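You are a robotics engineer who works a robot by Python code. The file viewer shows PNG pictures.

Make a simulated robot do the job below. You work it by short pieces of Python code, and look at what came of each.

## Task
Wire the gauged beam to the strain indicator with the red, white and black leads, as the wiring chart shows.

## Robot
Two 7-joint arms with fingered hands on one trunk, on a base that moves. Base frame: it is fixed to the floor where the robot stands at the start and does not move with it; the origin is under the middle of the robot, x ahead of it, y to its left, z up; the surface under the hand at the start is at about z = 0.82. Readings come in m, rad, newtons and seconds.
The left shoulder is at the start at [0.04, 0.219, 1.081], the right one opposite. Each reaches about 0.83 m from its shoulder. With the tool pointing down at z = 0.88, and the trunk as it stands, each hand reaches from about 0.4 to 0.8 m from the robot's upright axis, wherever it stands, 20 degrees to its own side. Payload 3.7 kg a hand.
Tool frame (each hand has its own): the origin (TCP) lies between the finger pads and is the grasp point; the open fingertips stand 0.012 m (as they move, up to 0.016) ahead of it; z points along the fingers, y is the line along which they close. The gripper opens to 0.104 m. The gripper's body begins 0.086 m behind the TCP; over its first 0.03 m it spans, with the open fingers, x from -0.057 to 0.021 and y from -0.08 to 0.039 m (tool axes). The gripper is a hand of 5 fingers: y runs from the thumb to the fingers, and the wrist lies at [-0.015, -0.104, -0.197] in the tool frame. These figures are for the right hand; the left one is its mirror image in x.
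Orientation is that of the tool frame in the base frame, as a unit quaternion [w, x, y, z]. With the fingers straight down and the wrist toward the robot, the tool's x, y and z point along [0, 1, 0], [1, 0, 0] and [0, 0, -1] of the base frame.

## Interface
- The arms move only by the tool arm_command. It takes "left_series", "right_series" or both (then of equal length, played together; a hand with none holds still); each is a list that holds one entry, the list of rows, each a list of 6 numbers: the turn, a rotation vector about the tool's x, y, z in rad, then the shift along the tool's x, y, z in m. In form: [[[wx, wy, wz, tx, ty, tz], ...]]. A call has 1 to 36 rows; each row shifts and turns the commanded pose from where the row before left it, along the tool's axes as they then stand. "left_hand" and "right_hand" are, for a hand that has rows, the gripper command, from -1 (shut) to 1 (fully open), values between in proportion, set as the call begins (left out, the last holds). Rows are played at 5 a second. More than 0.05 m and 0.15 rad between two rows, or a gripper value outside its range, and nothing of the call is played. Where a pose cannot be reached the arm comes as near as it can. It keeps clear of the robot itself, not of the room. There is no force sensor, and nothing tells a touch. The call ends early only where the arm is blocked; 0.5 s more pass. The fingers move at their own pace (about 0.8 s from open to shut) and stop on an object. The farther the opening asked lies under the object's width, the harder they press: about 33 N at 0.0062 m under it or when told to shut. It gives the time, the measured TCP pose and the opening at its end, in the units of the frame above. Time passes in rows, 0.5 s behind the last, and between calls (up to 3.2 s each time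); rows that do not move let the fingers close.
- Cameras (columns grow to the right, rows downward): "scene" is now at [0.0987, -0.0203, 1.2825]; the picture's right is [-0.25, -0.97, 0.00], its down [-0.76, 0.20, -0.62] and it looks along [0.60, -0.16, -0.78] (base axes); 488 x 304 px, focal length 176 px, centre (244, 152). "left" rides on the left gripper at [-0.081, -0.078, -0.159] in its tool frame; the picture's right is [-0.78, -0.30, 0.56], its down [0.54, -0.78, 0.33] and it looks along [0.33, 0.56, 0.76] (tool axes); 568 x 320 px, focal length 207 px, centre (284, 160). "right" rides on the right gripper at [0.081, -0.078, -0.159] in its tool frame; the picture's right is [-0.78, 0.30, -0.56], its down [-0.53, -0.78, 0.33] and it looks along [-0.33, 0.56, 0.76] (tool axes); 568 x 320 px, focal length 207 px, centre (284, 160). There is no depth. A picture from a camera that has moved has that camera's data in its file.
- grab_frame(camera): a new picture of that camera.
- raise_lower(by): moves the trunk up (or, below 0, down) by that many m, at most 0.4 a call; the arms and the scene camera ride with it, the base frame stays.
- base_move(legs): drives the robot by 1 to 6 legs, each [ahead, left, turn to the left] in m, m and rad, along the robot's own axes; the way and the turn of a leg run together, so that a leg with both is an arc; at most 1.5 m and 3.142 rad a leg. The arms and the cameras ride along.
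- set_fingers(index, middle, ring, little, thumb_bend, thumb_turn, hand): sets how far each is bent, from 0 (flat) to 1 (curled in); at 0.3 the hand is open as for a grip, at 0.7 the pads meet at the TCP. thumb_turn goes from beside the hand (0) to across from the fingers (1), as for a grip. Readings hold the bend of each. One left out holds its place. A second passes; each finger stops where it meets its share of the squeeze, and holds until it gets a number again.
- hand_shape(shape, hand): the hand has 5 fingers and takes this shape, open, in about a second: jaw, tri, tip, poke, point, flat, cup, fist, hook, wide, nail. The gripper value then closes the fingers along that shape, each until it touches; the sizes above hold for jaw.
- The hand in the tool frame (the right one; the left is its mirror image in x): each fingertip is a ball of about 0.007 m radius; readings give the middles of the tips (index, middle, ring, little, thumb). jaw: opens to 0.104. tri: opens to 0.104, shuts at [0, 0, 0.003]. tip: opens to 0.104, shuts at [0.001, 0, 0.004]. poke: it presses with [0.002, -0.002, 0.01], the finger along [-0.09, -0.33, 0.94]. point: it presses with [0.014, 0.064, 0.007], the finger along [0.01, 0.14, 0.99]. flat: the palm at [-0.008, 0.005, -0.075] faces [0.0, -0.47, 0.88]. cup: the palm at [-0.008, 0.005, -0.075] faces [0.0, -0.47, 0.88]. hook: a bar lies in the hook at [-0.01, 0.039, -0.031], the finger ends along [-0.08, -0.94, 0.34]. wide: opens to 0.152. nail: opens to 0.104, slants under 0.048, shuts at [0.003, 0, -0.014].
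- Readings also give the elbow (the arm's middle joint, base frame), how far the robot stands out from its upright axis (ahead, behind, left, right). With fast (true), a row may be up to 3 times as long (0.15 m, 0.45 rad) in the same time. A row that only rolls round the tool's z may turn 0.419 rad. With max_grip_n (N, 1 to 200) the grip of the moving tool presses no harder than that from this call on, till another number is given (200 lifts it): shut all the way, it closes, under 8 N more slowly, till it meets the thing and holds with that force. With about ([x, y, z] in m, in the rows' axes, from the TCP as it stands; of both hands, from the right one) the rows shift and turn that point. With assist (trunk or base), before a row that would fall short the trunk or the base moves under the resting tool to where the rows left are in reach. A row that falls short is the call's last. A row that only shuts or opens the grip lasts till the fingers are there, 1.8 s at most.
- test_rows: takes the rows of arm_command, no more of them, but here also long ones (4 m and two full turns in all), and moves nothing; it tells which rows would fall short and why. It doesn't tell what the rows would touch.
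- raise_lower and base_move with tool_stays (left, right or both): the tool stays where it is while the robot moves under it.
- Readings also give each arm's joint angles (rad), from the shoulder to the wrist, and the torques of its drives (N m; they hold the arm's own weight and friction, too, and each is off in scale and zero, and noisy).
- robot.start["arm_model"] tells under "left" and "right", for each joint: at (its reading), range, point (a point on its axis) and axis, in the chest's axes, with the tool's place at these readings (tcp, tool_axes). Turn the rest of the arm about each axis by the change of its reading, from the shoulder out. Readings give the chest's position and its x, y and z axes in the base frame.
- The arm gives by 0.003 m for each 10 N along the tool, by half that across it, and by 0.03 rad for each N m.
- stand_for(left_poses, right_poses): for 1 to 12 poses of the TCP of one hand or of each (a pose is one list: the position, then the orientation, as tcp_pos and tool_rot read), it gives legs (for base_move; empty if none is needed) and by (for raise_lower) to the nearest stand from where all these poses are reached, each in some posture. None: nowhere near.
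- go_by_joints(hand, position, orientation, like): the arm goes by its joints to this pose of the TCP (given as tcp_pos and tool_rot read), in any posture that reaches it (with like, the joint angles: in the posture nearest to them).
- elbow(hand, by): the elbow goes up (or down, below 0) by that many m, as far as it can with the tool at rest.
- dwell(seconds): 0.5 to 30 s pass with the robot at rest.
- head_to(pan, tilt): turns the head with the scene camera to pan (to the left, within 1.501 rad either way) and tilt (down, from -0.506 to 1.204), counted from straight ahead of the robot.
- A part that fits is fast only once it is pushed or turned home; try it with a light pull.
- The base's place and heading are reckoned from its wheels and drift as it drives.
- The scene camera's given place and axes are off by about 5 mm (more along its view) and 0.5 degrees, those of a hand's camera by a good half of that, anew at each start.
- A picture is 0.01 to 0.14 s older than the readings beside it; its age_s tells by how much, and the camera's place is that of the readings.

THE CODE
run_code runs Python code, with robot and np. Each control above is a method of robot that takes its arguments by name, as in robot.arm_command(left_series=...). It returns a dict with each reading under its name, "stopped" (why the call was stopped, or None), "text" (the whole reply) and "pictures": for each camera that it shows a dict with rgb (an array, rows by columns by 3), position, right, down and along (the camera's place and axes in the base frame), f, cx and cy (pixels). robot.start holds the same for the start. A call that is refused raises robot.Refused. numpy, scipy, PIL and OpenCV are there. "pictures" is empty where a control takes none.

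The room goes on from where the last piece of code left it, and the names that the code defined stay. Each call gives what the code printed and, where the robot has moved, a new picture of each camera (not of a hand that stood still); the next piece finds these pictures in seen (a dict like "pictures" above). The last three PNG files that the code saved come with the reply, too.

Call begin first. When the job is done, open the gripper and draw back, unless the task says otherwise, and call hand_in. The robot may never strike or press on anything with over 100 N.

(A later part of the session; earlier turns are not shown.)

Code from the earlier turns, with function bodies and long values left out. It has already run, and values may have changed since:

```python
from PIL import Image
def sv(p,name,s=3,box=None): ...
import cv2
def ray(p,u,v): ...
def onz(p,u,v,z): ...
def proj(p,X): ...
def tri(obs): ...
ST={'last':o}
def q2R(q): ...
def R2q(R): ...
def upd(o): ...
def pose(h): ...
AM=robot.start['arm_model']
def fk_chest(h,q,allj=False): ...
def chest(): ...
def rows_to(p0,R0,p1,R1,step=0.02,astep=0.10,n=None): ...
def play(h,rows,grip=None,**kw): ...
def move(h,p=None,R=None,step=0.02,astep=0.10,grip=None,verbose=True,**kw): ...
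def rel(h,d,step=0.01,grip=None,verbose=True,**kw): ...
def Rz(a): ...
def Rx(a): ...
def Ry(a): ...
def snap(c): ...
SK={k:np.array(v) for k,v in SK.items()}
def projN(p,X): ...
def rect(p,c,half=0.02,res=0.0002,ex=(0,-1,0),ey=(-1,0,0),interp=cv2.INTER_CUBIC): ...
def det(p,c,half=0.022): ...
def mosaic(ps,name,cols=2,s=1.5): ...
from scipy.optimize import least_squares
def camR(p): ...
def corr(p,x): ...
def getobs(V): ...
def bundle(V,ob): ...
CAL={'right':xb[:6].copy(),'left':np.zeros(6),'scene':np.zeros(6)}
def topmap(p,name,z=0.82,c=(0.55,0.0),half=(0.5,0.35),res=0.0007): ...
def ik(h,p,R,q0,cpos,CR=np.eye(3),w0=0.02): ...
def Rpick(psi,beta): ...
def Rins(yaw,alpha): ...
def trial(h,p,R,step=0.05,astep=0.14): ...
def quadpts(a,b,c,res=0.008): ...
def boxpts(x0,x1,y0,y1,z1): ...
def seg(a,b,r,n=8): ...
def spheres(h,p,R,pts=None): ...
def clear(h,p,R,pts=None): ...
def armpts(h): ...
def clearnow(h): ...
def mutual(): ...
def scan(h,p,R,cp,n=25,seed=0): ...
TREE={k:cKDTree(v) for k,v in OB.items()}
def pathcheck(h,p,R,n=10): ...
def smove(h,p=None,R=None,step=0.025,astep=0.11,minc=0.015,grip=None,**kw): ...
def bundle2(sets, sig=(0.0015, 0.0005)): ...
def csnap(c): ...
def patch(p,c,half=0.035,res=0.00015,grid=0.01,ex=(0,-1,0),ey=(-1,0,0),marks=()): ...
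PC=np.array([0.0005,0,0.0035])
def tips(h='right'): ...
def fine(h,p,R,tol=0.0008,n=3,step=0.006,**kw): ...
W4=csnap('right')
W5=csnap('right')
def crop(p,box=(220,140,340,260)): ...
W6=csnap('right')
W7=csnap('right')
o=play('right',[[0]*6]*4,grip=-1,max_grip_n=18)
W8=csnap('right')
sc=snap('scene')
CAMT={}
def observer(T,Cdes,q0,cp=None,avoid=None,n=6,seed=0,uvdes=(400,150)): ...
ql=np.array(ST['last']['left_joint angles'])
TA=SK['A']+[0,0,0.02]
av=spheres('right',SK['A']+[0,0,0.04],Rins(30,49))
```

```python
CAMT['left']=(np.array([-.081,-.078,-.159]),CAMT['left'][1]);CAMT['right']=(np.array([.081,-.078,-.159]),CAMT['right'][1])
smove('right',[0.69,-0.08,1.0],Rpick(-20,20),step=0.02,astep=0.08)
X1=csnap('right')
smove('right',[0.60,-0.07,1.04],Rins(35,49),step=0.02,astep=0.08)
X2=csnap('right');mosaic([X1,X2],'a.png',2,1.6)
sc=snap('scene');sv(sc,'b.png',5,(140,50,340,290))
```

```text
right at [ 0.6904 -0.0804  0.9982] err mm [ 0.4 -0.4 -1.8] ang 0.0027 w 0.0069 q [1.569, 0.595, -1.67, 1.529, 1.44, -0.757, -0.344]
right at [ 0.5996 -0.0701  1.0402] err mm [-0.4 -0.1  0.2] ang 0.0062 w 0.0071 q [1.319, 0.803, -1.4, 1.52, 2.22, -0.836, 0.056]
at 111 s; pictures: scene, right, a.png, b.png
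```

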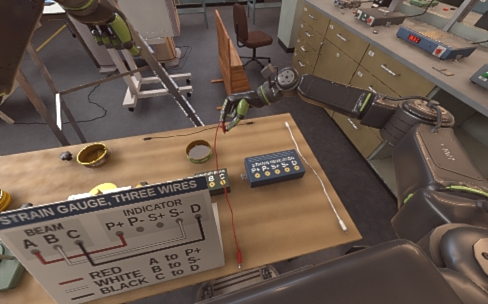

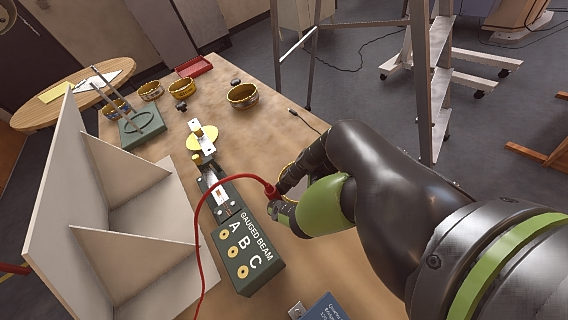

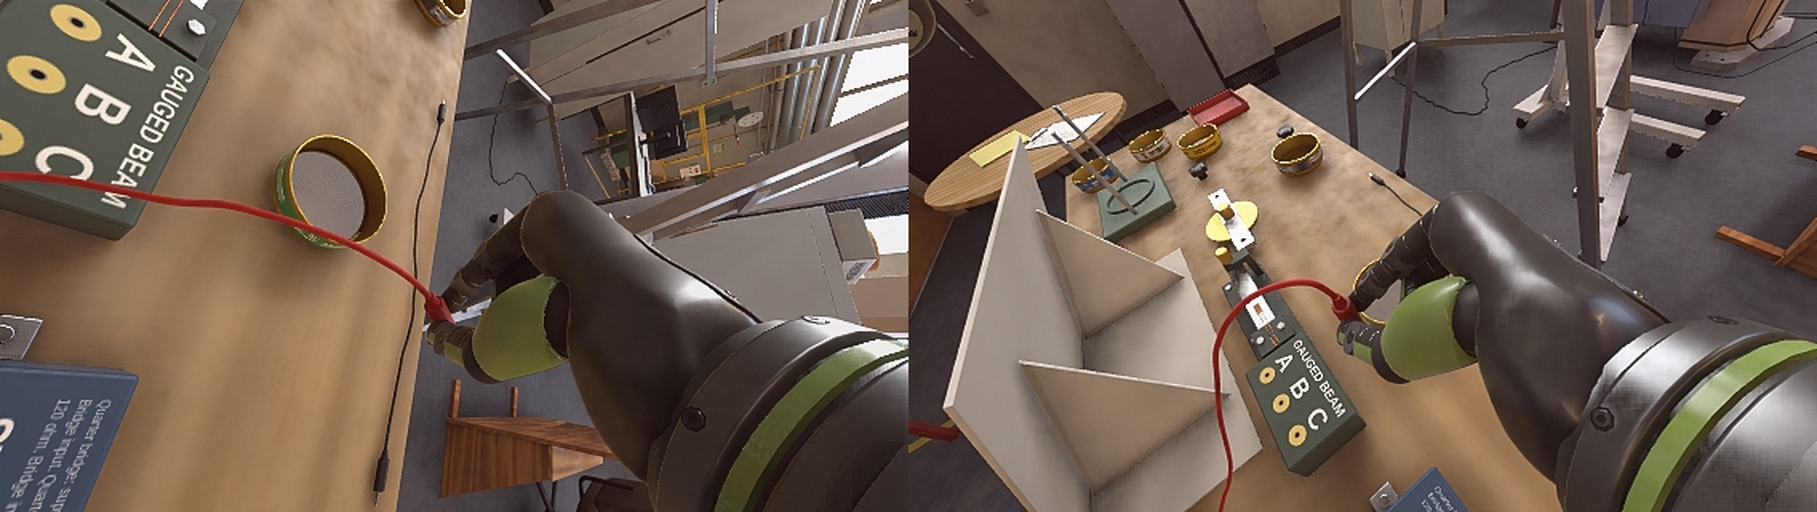

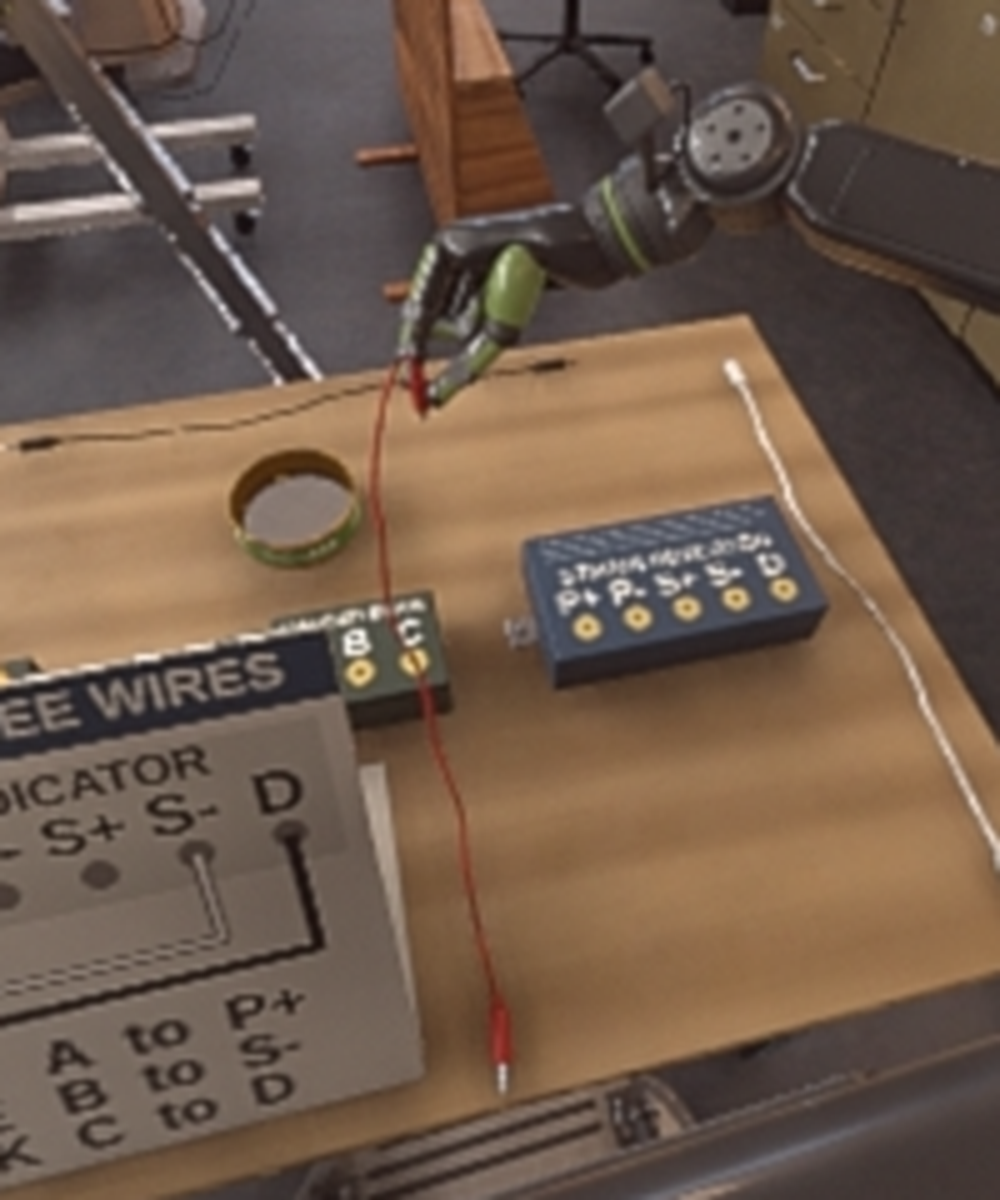

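```python
smove('right',[0.62,-0.20,1.03],Rins(35,49),step=0.015)
sc1=snap('scene')
smove('right',[0.62,-0.28,1.02],Rins(35,49),step=0.012)
sc=snap('scene');mosaic([crop(sc1,(170,60,370,290)),crop(sc,(170,60,370,290))],'a.png',2,4.2)
```

```text
right at [ 0.6219 -0.1988  1.0306] err mm [1.9 1.2 0.6] ang 0.008 w 0.0071 q [1.285, 0.916, -1.333, 1.25, 2.382, -1.133, -0.262]
right at [ 0.6175 -0.2823  1.0204] err mm [-2.5 -2.3  0.4] ang 0.005 w 0.0057 q [1.241, 0.953, -1.267, 1.028, 2.414, -1.344, -0.424]
at 118 s; pictures: scene, right, a.png
```

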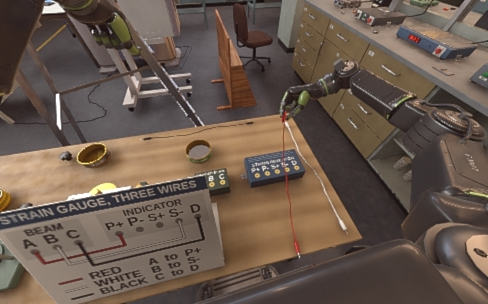

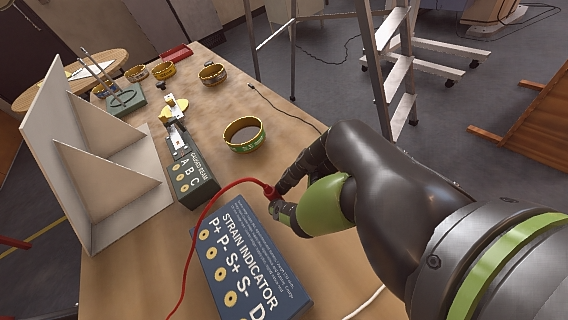

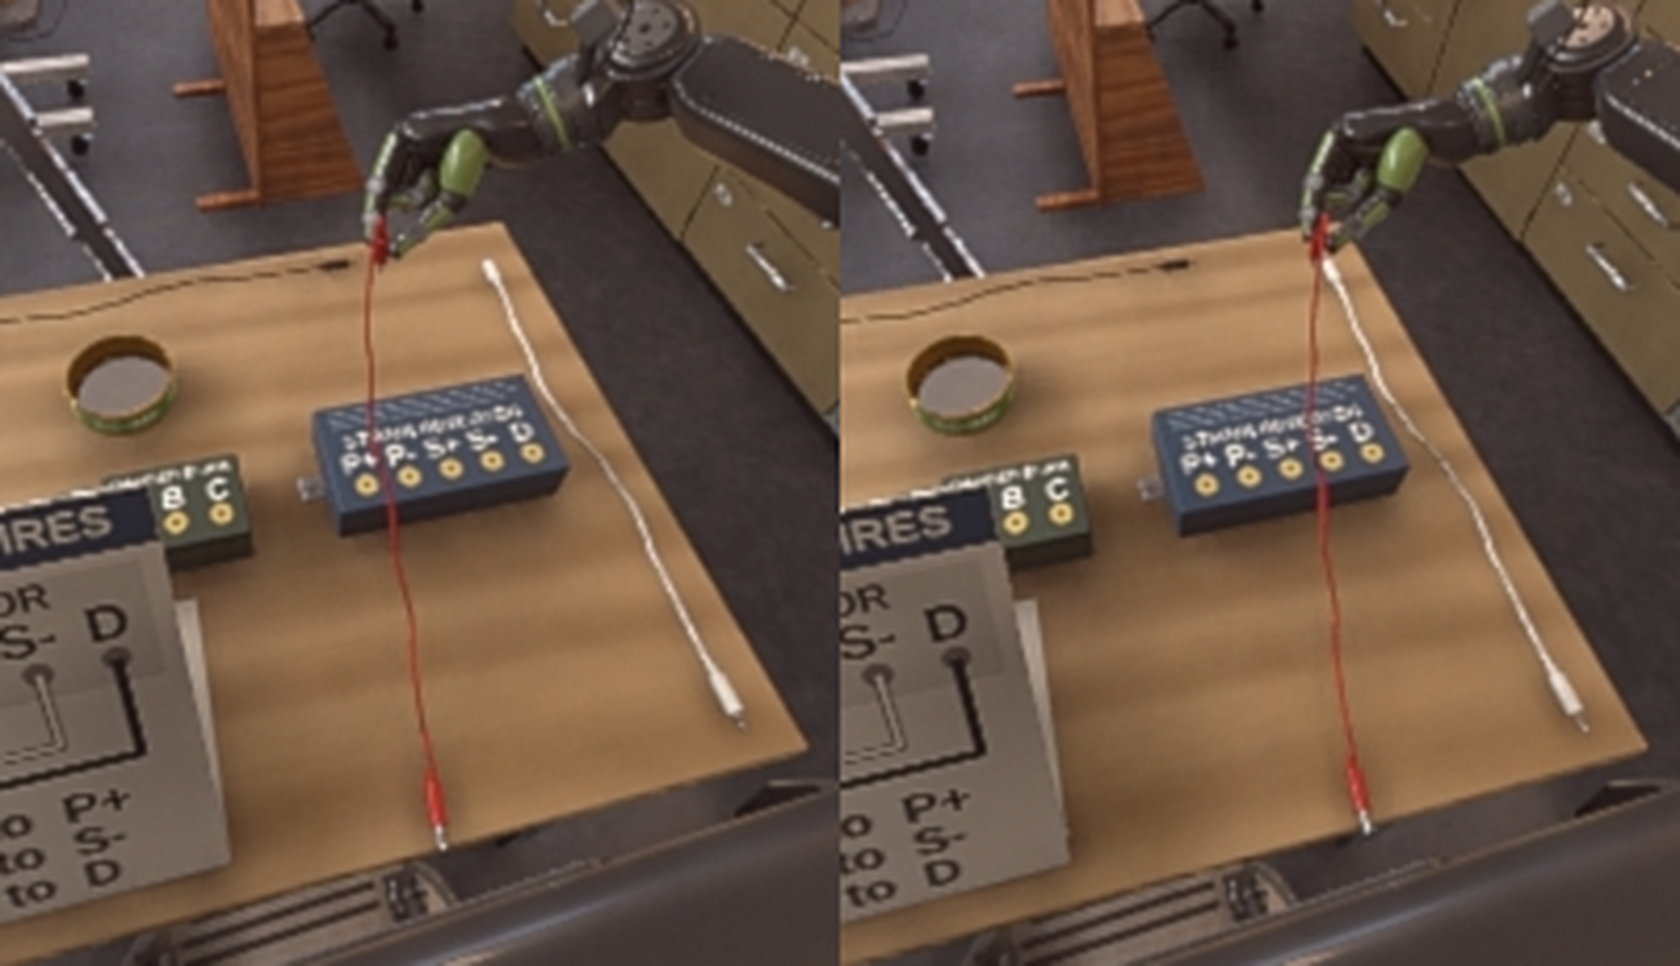

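```python
def views(name='a.png'):
    sc=snap('scene');r_=csnap('right')
    im=cv2.resize(crop(sc,(150,70,380,290)),None,fx=4,fy=4,interpolation=cv2.INTER_CUBIC)
    im2=cv2.resize(crop(r_,(130,100,350,320)),None,fx=4,fy=4,interpolation=cv2.INTER_CUBIC)
    Image.fromarray(np.hstack([im,im2])).save(name);return sc,r_
smove('right',[0.70,-0.27,1.0],Rins(15,49),step=0.012,astep=0.05)
print(ST['last']['right_fingertips'])
sc,r_=views()
mosaic([crop(W8),crop(r_)],'b.png',2,6)
```

```text
right at [ 0.7004 -0.2682  0.9998] err mm [ 0.4  1.8 -0.2] ang 0.0068 w 0.0078 q [1.23, 0.878, -1.295, 0.983, 2.367, -0.991, -0.241]
[[0.0021, 0.0091, 0.0041], [-0.0076, -0.0025, -0.058], [-0.025, -0.0035, -0.0649], [-0.0368, -0.0045, -0.0696], [0.0008, -0.0102, 0.0017]]
at 121 s; pictures: scene, right, a.png, b.png
```

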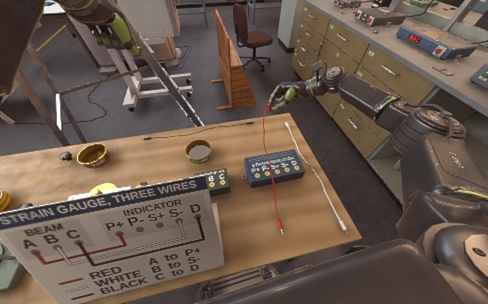

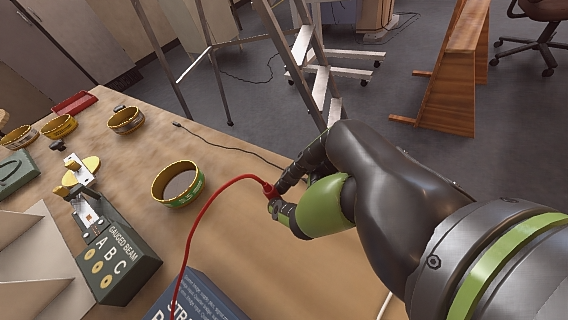

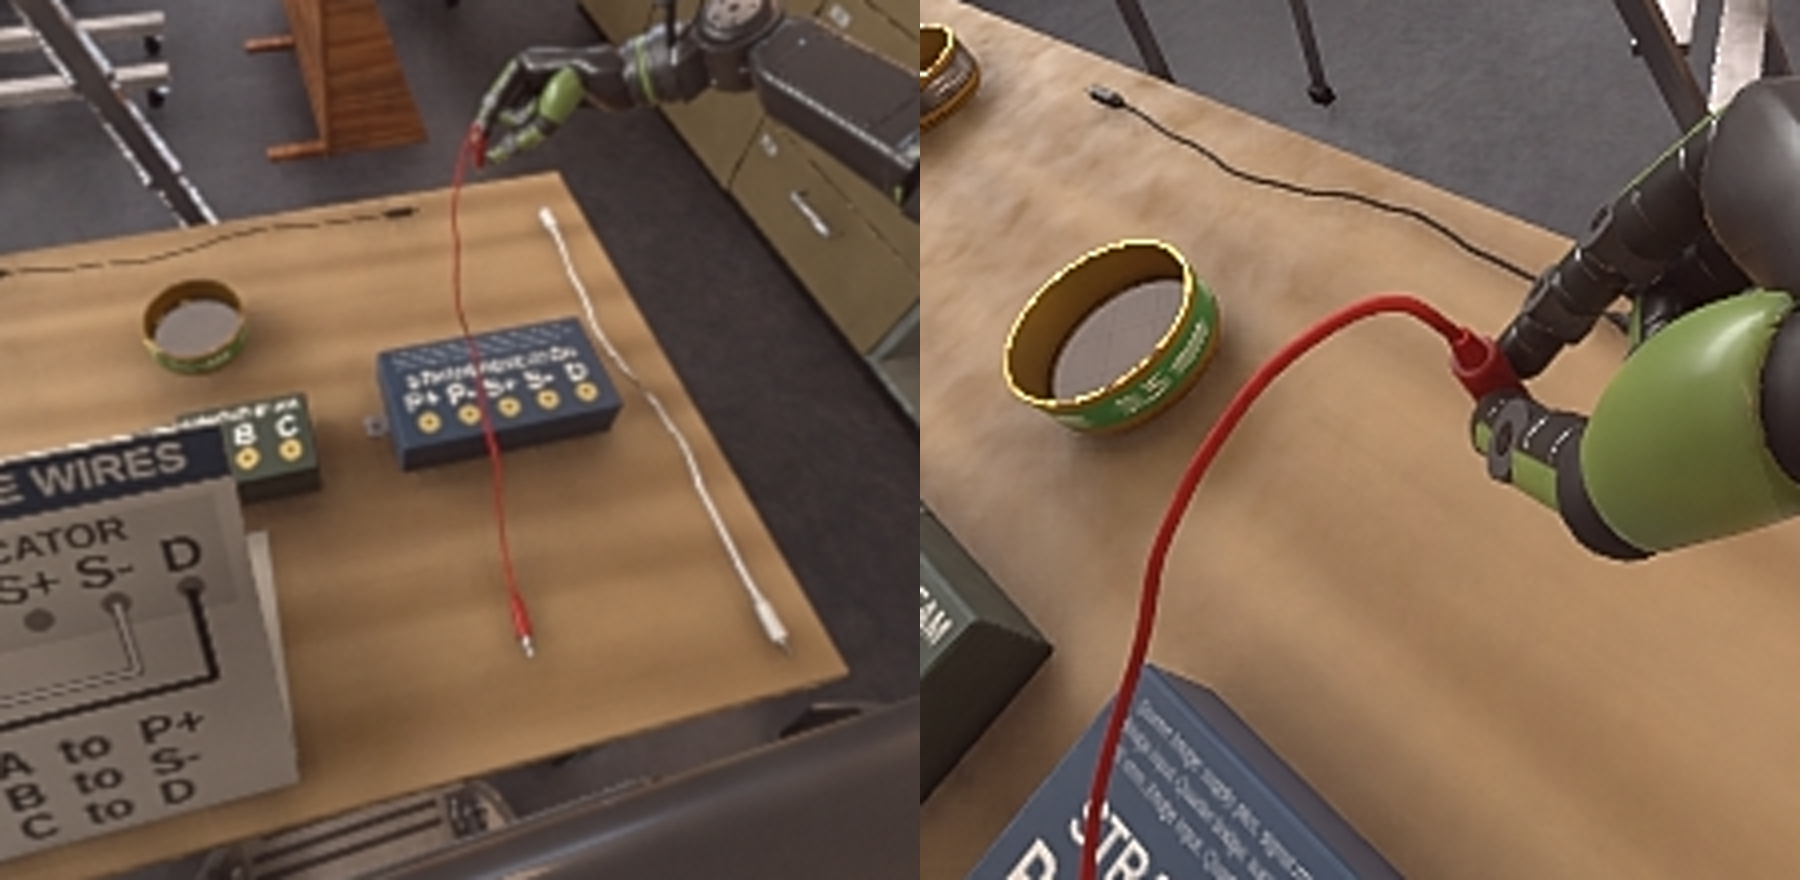

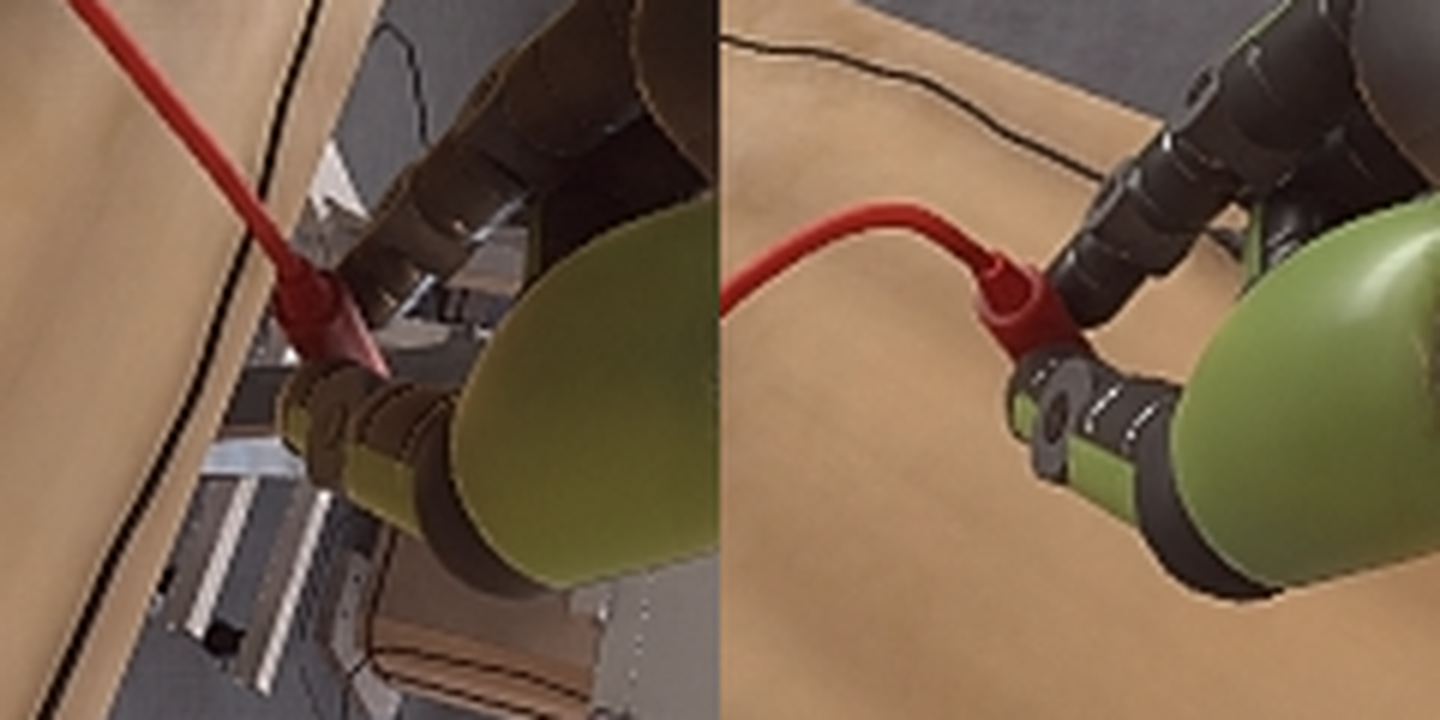

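```python
o=play('right',[[0]*6]*2,grip=-1,max_grip_n=8);print(o['right_grip_width'],o['right_fingertips'])
def fkw(h,q):
    c,CR=chest();tp,TR,pts,_=fk_chest(h,q,True);off=np.array([.0035,0,-.0024]);return c+CR@(tp+off),CR@TR,c+(pts+off)@CR.T
def jcheck(h,q1,q0=None,n=14):
    q0=np.array(ST['last'][h+'_joint angles']) if q0 is None else q0;worst={}
    oh='left' if h=='right' else 'right';b,rb=spheres(oh,*pose(oh),armpts(oh))
    for t in np.linspace(0,1,n+1):
        p,R,pts=fkw(h,q0+(q1-q0)*t);cl=clear(h,p,R,pts);a,ra=spheres(h,p,R,pts)
        cl['other']=(round(float((np.linalg.norm(a[:,None]-b[None],axis=2)-ra[:,None]-rb[None]).min()),3),0)
        for k,v in cl.items():
            if k not in worst or v[0]<worst[k][0]: worst[k]=(v[0],v[1],round(t,2))
    return worst
def jmove(h,q1,maxstep=0.7,minc=0.03):
    q0=np.array(ST['last'][h+'_joint angles']);w=jcheck(h,q1)
    bad={k:v for k,v in w.items() if v[0]<minc}
    if bad: print('NOT MOVED',bad);return False
    n=max(1,int(np.ceil(np.abs(q1-q0).max()/maxstep)))
    for t in np.linspace(0,1,n+1)[1:]:
        q=q0+(q1-q0)*t;p,R,_=fkw(h,q)
        try: o=upd(robot.go_by_joints(hand=h,position=list(map(float,p)),orientation=R2q(R),like=list(map(float,q))))
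        except robot.Refused as e: print('refused',e);return False
        dq=np.abs(np.array(o[h+'_joint angles'])-q).max();cl=clearnow(h)
        print('t %.2f'%t,'time',o['time'],'dq %.2f'%dq,o[h+'_tcp_pos'],o[h+'_elbow'],'chart',cl['chart'][0])
        if o.get('stopped') or dq>0.3: print(o[h+'_joint angles']);return False
    return True
ql=np.array(ST['last']['left_joint angles'])
ob_=observer(TA,np.array([0.54,0.20,1.03]),ql,avoid=av);qO1=ob_[1]
print(jcheck('left',qO1))
```

```text
0.0055 [[0.0008, 0.0083, 0.004], [-0.0076, -0.003, -0.0562], [-0.0253, -0.005, -0.0643], [-0.0369, -0.0056, -0.0699], [0.0011, -0.0092, 0.0024]]
cost 0.70 q [ 1.56  0.58 -1.98  1.33  2.66 -0.79 -1.78] tcp [0.62  0.061 0.928] cam [0.539 0.195 1.044] uv [383. 109.] dist 0.217 elb [0.42 0.37 1.21] {'chart': 0.055, 'beam': 0.089, 'ind': 0.186, 'sieve': 0.091, 'stuff': 0.154, 'table': 0.13}
cost 1.08 q [ 1.67  0.61 -2.29  1.37  2.63 -0.56 -0.95] tcp [0.616 0.141 0.878] cam [0.538 0.184 1.051] uv [422.  93.] dist 0.214 elb [0.41 0.39 1.24] {'chart': 0.055, 'beam': 0.046, 'ind': 0.248, 'sieve': 0.046, 'stuff': 0.091, 'table': 0.077}
{'chart': (0.055, 19, np.float64(1.0)), 'beam': (0.089, 8, np.float64(1.0)), 'ind': (0.186, 7, np.float64(1.0)), 'sieve': (0.091, 8, np.float64(1.0)), 'stuff': (0.154, 0, np.float64(1.0)), 'table': (0.13, 8, np.float64(1.0)), 'other': (0.309, 0, np.float64(0.64))}
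at 122 s; pictures: scene
```

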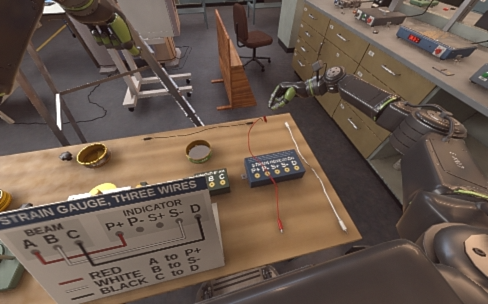

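```python
o=upd(robot.dwell(seconds=1.5));print(o['right_grip_width'],o['right_fingertips'])
sc,r_=views()
```

```text
0.0002 [[0.0024, 0.0043, 0.0037], [-0.0069, -0.0032, -0.0584], [-0.0253, -0.0052, -0.0655], [-0.0369, -0.0056, -0.0699], [-0.0006, -0.0062, 0.0034]]
at 125 s; pictures: scene, right, a.png
```

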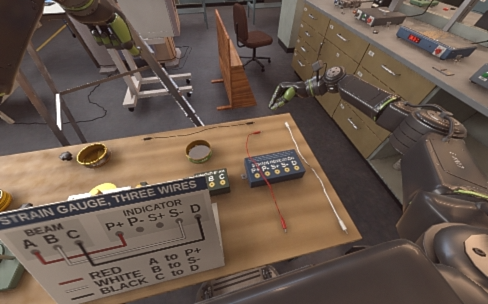

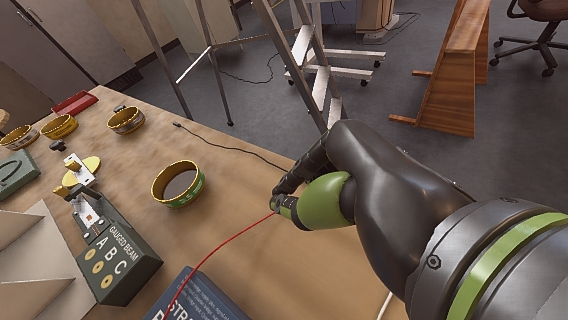

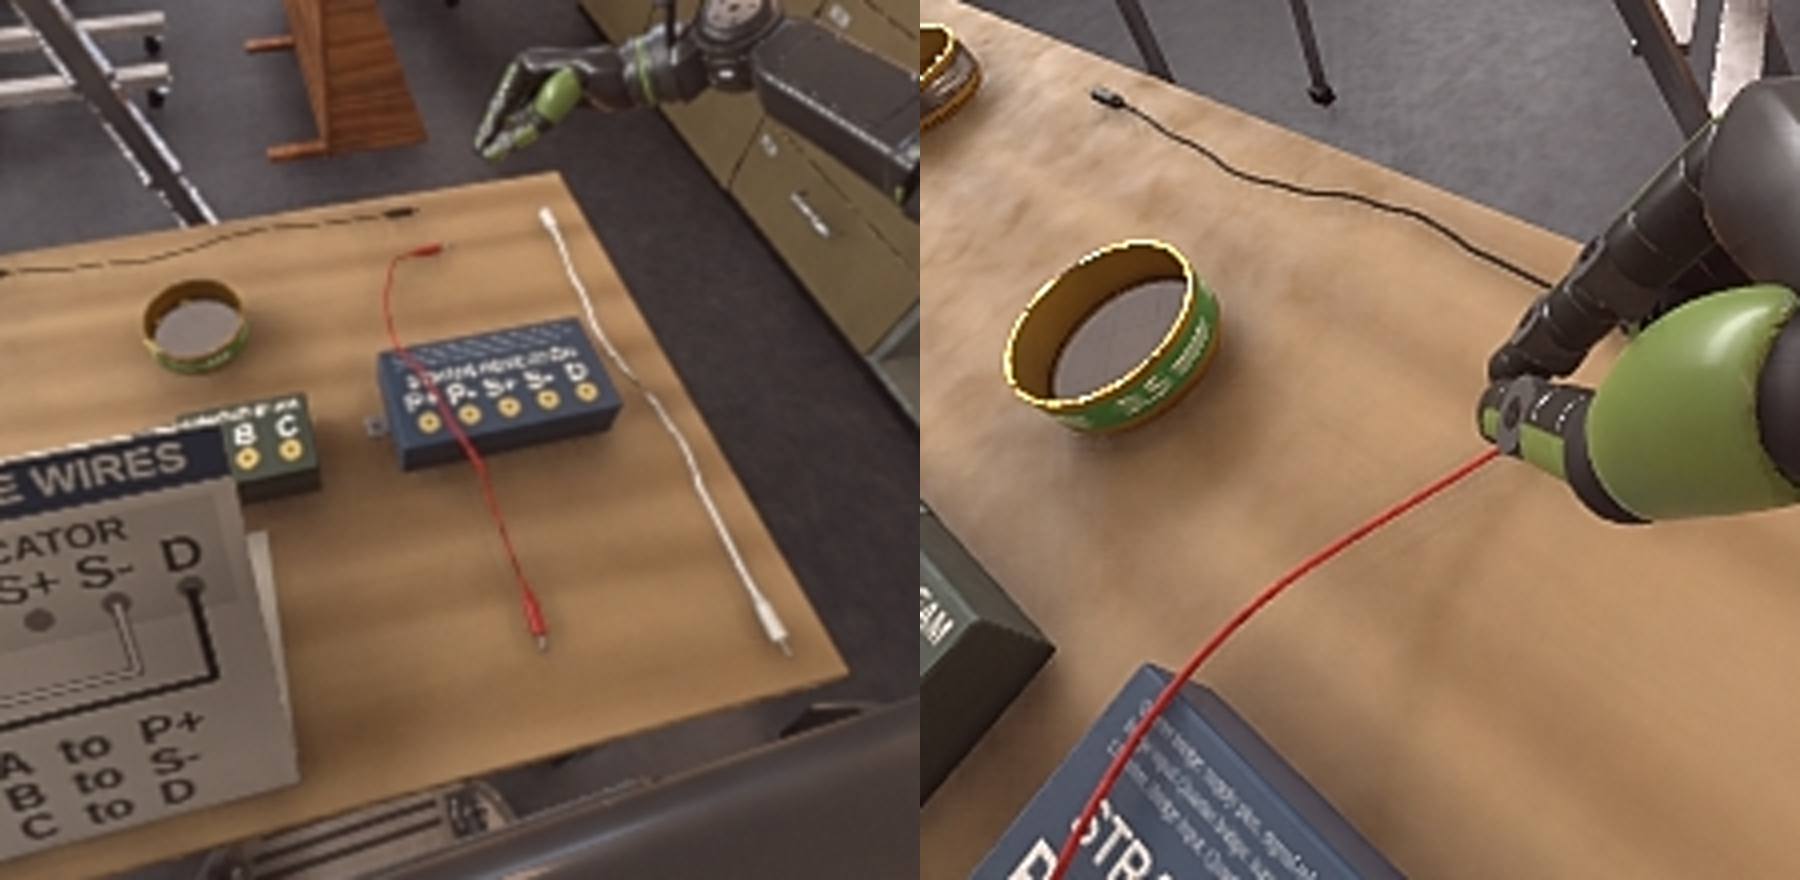

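```python
o=play('right',[[0]*6]*2,grip=-0.45)
smove('right',[0.72,-0.26,0.96],Rpick(-90,15))
Y1=csnap('right')
VL=[snap('left')]
q0=np.array(ST['last']['left_joint angles'])
for t in (0.35,0.6,0.8,1.0):
    if not jmove('left',q0+(qO1-q0)*t): break
    VL.append(snap('left'))
mosaic(VL,'a.png',3,1.1)
```

```text
right at [ 0.7201 -0.2601  0.9606] err mm [ 0.1 -0.1  0.6] ang 0.0035 w 0.029 q [1.688, 0.668, -1.965, 1.475, 0.97, -1.035, 0.991]
t 0.50 time 132.6 dq 0.01 [0.6555, 0.0964, 1.1515] [0.4314, 0.3334, 1.2375] chart 0.082
t 1.00 time 133.8 dq 0.02 [0.6335, 0.0796, 1.093] [0.43, 0.3456, 1.2374] chart 0.079
t 1.00 time 135.8 dq 0.02 [0.6047, 0.0588, 1.0187] [0.4239, 0.3571, 1.2202] chart 0.068
t 1.00 time 137.0 dq 0.12 [0.5992, 0.0516, 0.9694] [0.4157, 0.3698, 1.2004] chart 0.046
t 1.00 time 138.2 dq 0.12 [0.62, 0.0638, 0.9306] [0.41, 0.3827, 1.199] chart 0.044
at 138 s; pictures: scene, right, left, a.png
```

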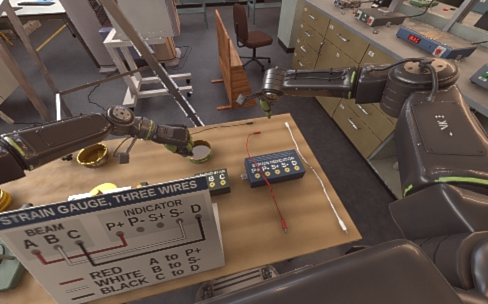

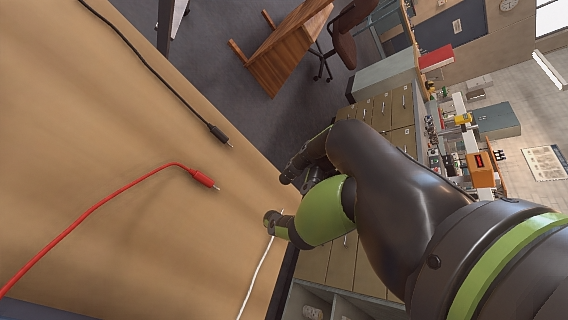

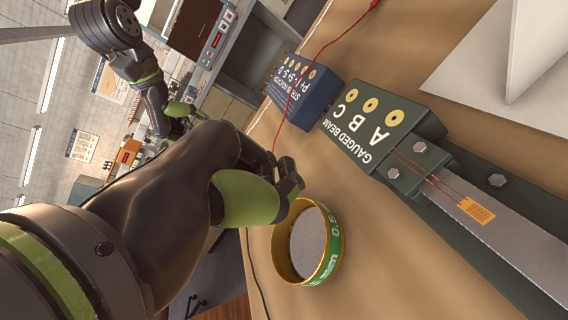

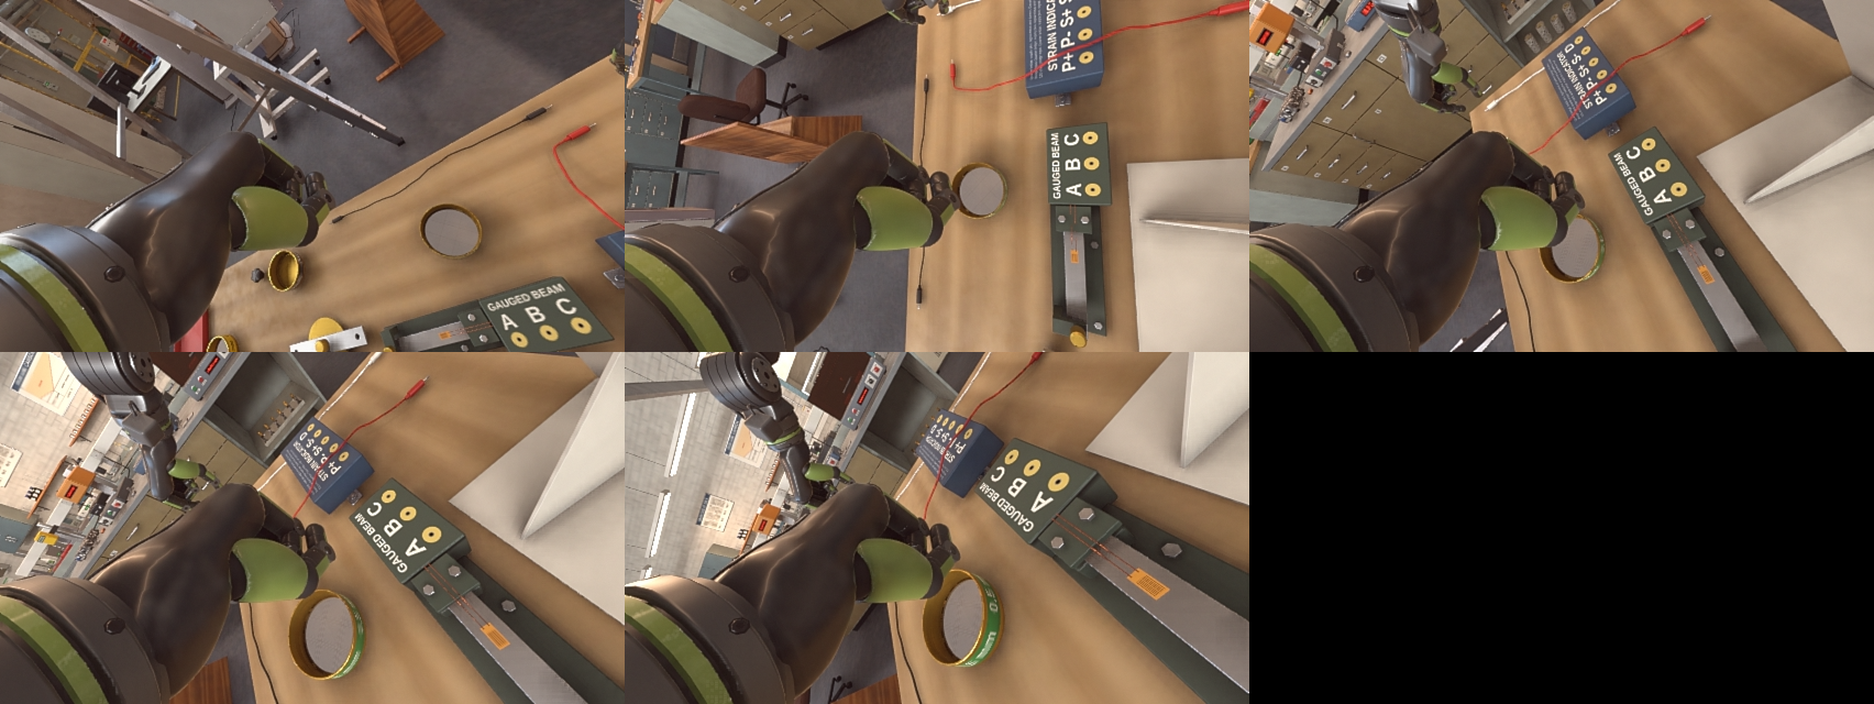

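```python
def calib_fixed(V,ob,sig=(.0015,.0005)):
    def res(x):
        pv=x[6:].reshape(-1,6);C=[corr(corr(p,pv[i]),x[:6]) for i,p in enumerate(V)];r=[]
        for i,k,uv in ob: r+=list((proj(C[i],SK[k])-uv)/0.15)
        return np.r_[r,x[:3]/0.006,x[3:6]/0.003,(pv/np.array([sig[0]]*3+[sig[1]]*3)).ravel()]
    s_=least_squares(res,np.zeros(6+6*len(V)),x_scale=.001);cov=np.linalg.inv(s_.jac.T@s_.jac)
    print('rms',np.sqrt(np.mean(s_.fun[:2*len(ob)]**2))*.15,s_.x[:6],np.sqrt(np.diag(cov))[:6]);print(np.round(s_.x[6:].reshape(-1,6)*1000,1));return s_.x[:6]
obl=getobs(VL);print([(i,k) for i,k,_ in obl])
CAL['left']=calib_fixed(VL,obl)
c=onz(Y1,203,178,0.826);print(c)
mosaic([patch(Y1,c),patch(corr(VL[0],CAL['left']),c),patch(corr(VL[1],CAL['left']),c)],'a.png',3,1.2)
```

```text
[(0, 'A'), (0, 'B'), (0, 'C'), (1, 'A'), (1, 'B'), (1, 'C'), (1, 'P+'), (1, 'P-'), (1, 'S+'), (2, 'A'), (2, 'B'), (2, 'C'), (2, 'P+'), (2, 'P-'), (2, 'S+'), (2, 'S-'), (2, 'D'), (3, 'A'), (3, 'B'), (3, 'C'), (3, 'P+'), (3, 'P-'), (3, 'S+'), (4, 'A'), (4, 'B'), (4, 'C'), (4, 'P+')]
rms 0.04195368040131652 [ 0.003   0.0005 -0.0007 -0.0003 -0.0004  0.002 ] [0.0013 0.0017 0.0015 0.0006 0.0006 0.0005]
[[-1.2  1.2  0.4  0.2  0.2 -0.2]
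 [-0.3 -0.4 -0.  -0.1  0.   0.1]
 [ 0.8 -0.4 -0.5 -0.  -0.1 -0.1]
 [ 1.6 -0.5 -0.2 -0.3 -0.6  0.2]
 [-0.8  0.1  0.4  0.1  0.4  0. ]]
[ 0.7434 -0.2336  0.826 ]
at 138 s; pictures: a.png
```

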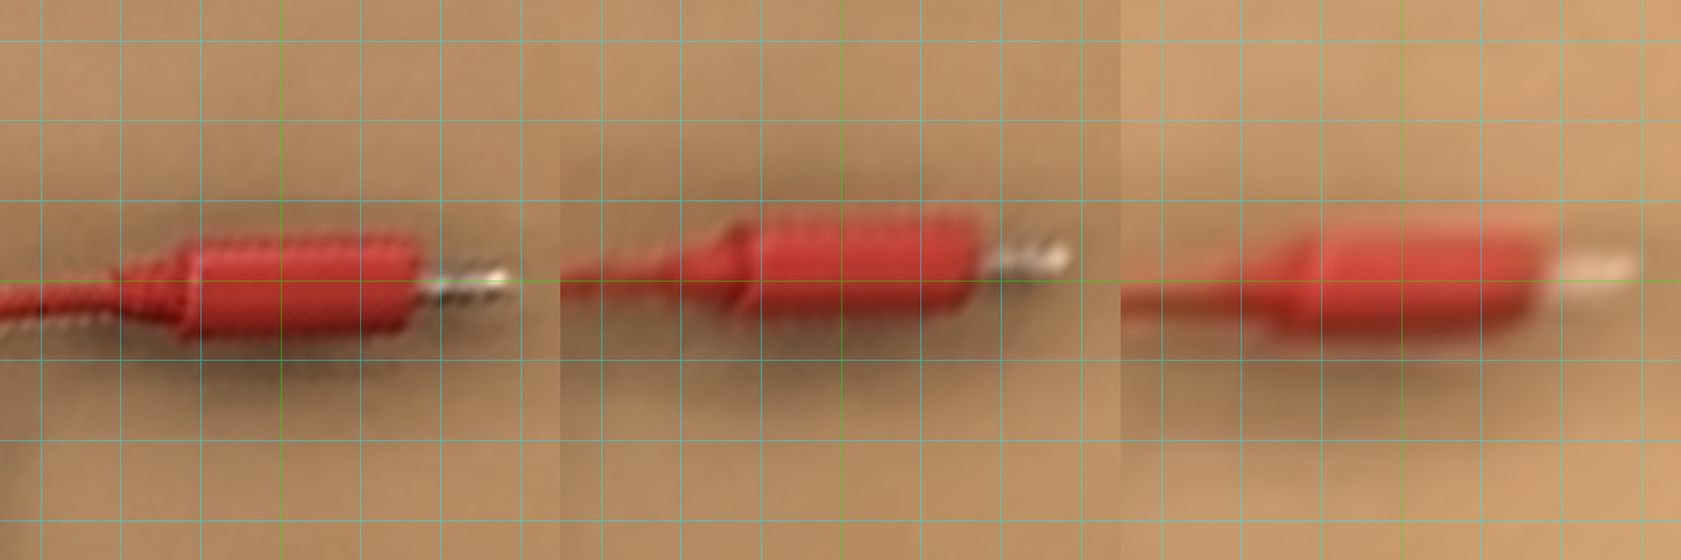

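```python
Rp=Rpick(-87,45);G=np.array([0.7427,-0.2345,0.827])
smove('right',G-Rp@PC+[0,0,0.05],Rp,grip=-0.5)
Y2=csnap('right')
smove('right',G-Rp@PC+[0,0,0.015],Rp,step=0.012)
fine('right',G-Rp@PC+[0,0,0.005],Rp)
Y3=csnap('right');ims=[]
for i in range(8):
    o=rel('right',[0,0,-0.001],verbose=False);a,b=tips()
    print(i,'tcp z',o['right_tcp_pos'][2],'tips z',round(a[2],4),round(b[2],4),o['right_fingertips'][0],o['right_fingertips'][4],o['right_joint torques'][:4])
    ims.append(csnap('right'))
mosaic([crop(p,(250,160,310,230)) for p in ims],'a.png',4,7)
mosaic([patch(Y2,G-[0,0,.001]),patch(Y3,G-[0,0,.001])],'b.png',2,1.2)
```

```text
right at [ 0.7417 -0.235   0.8808] err mm [-0.9 -2.6  1. ] ang 0.0061 w 0.0265 q [1.482, 0.253, -2.138, 1.122, 0.707, -1.241, 1.009]
right at [ 0.7451 -0.2324  0.8441] err mm [ 2.5 -0.  -0.7] ang 0.0056 w 0.0265 q [1.377, 0.218, -2.101, 1.007, 0.635, -1.201, 1.018]
   near: {'sieve': (0.041, 0), 'table': (0.041, 8)}
right fine at [ 0.7398 -0.2337  0.834 ] err mm [-2.8 -1.3 -0.8] ang 0.0017 w 0.0265
0 tcp z 0.8343 tips z 0.831 0.8325 [0.0001, 0.0199, 0.0046] [0.0, -0.021, 0.0025] [16.06, -0.5, 4.01, 0.3]
1 tcp z 0.8335 tips z 0.8302 0.8317 [0.0001, 0.0199, 0.0046] [0.0, -0.021, 0.0025] [15.47, -0.9, 4.18, -0.07]
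2 tcp z 0.8314 tips z 0.8281 0.8296 [0.0001, 0.0199, 0.0046] [0.0, -0.021, 0.0025] [15.25, -0.66, 3.92, -0.16]
3 tcp z 0.8309 tips z 0.8276 0.8291 [0.0001, 0.0199, 0.0046] [0.0, -0.021, 0.0025] [15.19, -0.95, 4.23, -0.21]
4 tcp z 0.8312 tips z 0.8279 0.8294 [0.0001, 0.0199, 0.0046] [0.0, -0.021, 0.0025] [14.22, -1.92, 3.91, 0.24]
5 tcp z 0.831 tips z 0.8277 0.8295 [0.0001, 0.0199, 0.0046] [-0.0011, -0.0215, 0.0032] [12.79, -1.21, 3.84, 0.13]
6 tcp z 0.8321 tips z 0.8288 0.8304 [0.0001, 0.0199, 0.0046] [-0.001, -0.0211, 0.0033] [12.78, -1.55, 3.6, 0.18]
7 tcp z 0.8319 tips z 0.8286 0.8319 [0.0001, 0.0199, 0.0046] [-0.0012, -0.0203, 0.0012] [12.85, -0.94, 3.48, 0.96]
at 147 s; pictures: scene, right, a.png, b.png
```

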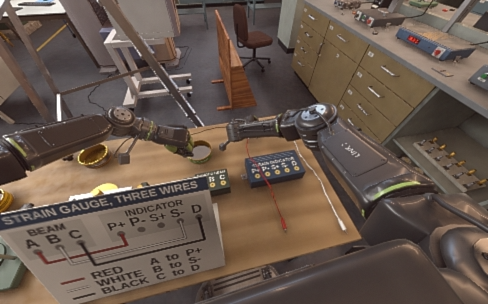

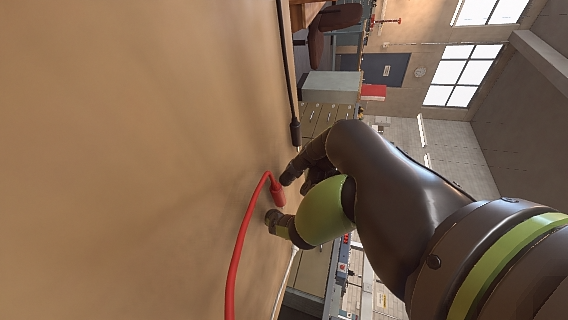

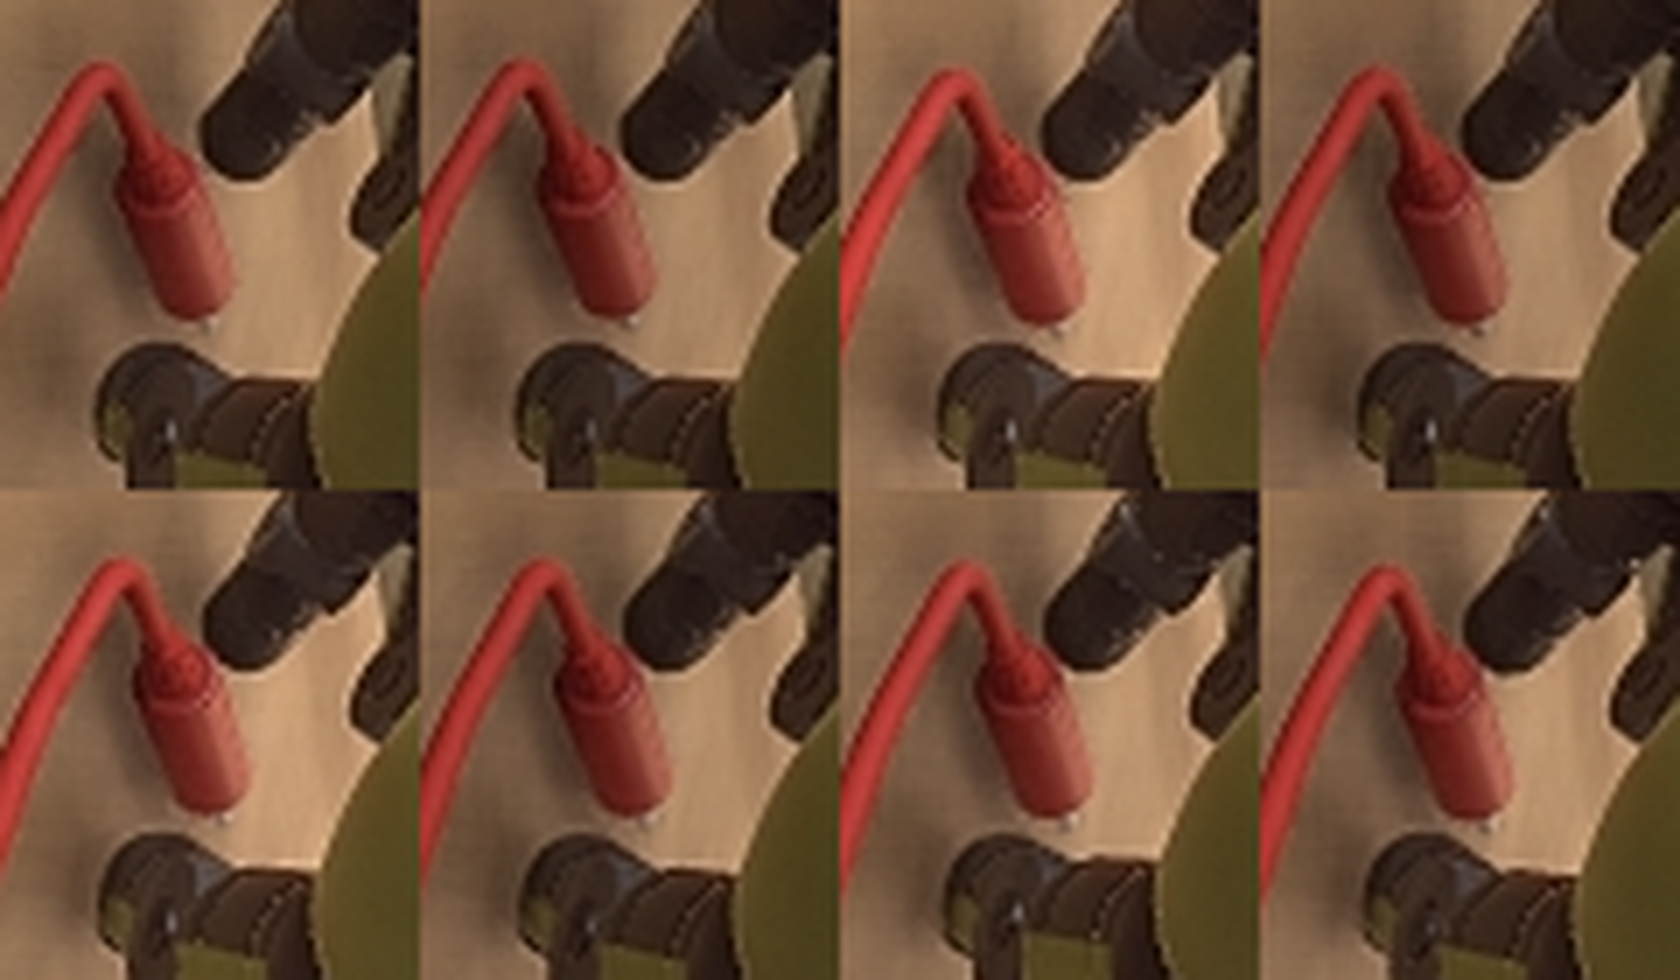

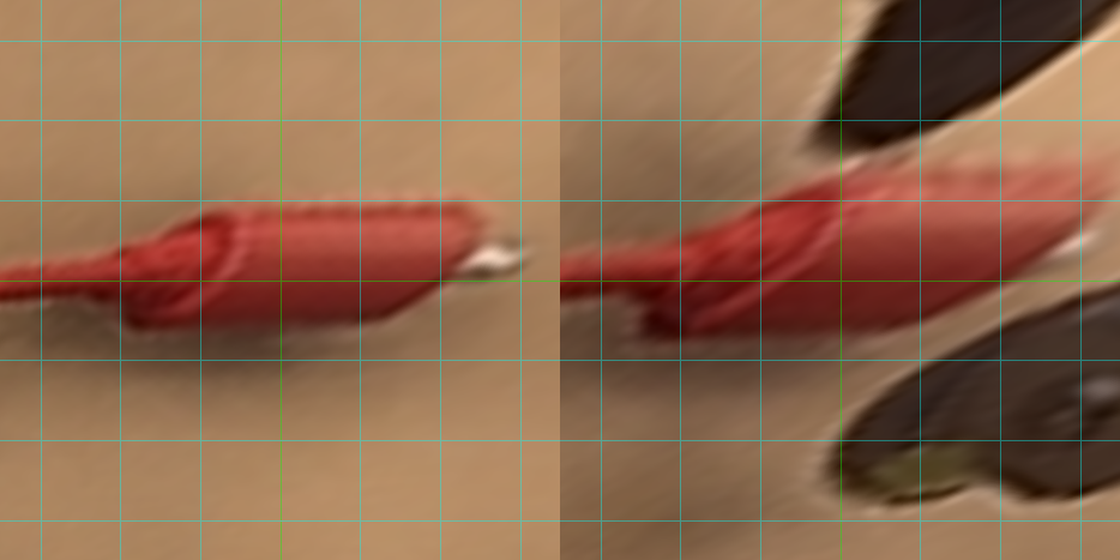

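```python
rel('right',[0.001,0,0.0015]);print(tips())
o=play('right',[[0]*6]*6,grip=-1,max_grip_n=5);print(o['time'],o['right_grip_width'],o['right_fingertips'][0],o['right_fingertips'][4])
ims=[csnap('right')]
o=rel('right',[0,0,0.012],step=0.004);ims.append(csnap('right'));print(o['time'],o['right_fingertips'][0],o['right_fingertips'][4])
for i in range(4):
    o=upd(robot.dwell(seconds=8));ims.append(csnap('right'));print(o['time'],o['right_grip_width'],o['right_fingertips'][0],o['right_fingertips'][4])
BX=(255,165,305,225)
mosaic([crop(p,BX) for p in ims],'a.png',6,6)
```

```text
right at [ 0.7412 -0.2324  0.8323] moved mm [0.2 0.3 0.4] w 0.0285
(array([ 0.7611, -0.233 ,  0.8289]), array([ 0.7199, -0.2351,  0.83  ]))
149.3 0.0155 [0.0012, 0.0116, 0.0032] [-0.0003, -0.0123, 0.0026]
right at [ 0.7427 -0.2327  0.8403] moved mm [ 0.2 -2.4  9.4] w 0.0148
150.4 [0.0012, 0.0116, 0.0032] [-0.0003, -0.0123, 0.0026]
158.7 0.0092 [0.0013, 0.0114, 0.0037] [-0.0001, -0.0116, 0.0029]
166.7 0.0089 [0.0013, 0.0114, 0.0037] [-0.0001, -0.0116, 0.0029]
174.7 0.0089 [0.0013, 0.0114, 0.0037] [0.0002, -0.012, 0.003]
182.7 0.009 [0.0006, 0.01, 0.0042] [-0.0002, -0.0126, 0.0032]
at 183 s; pictures: scene, right, a.png
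```

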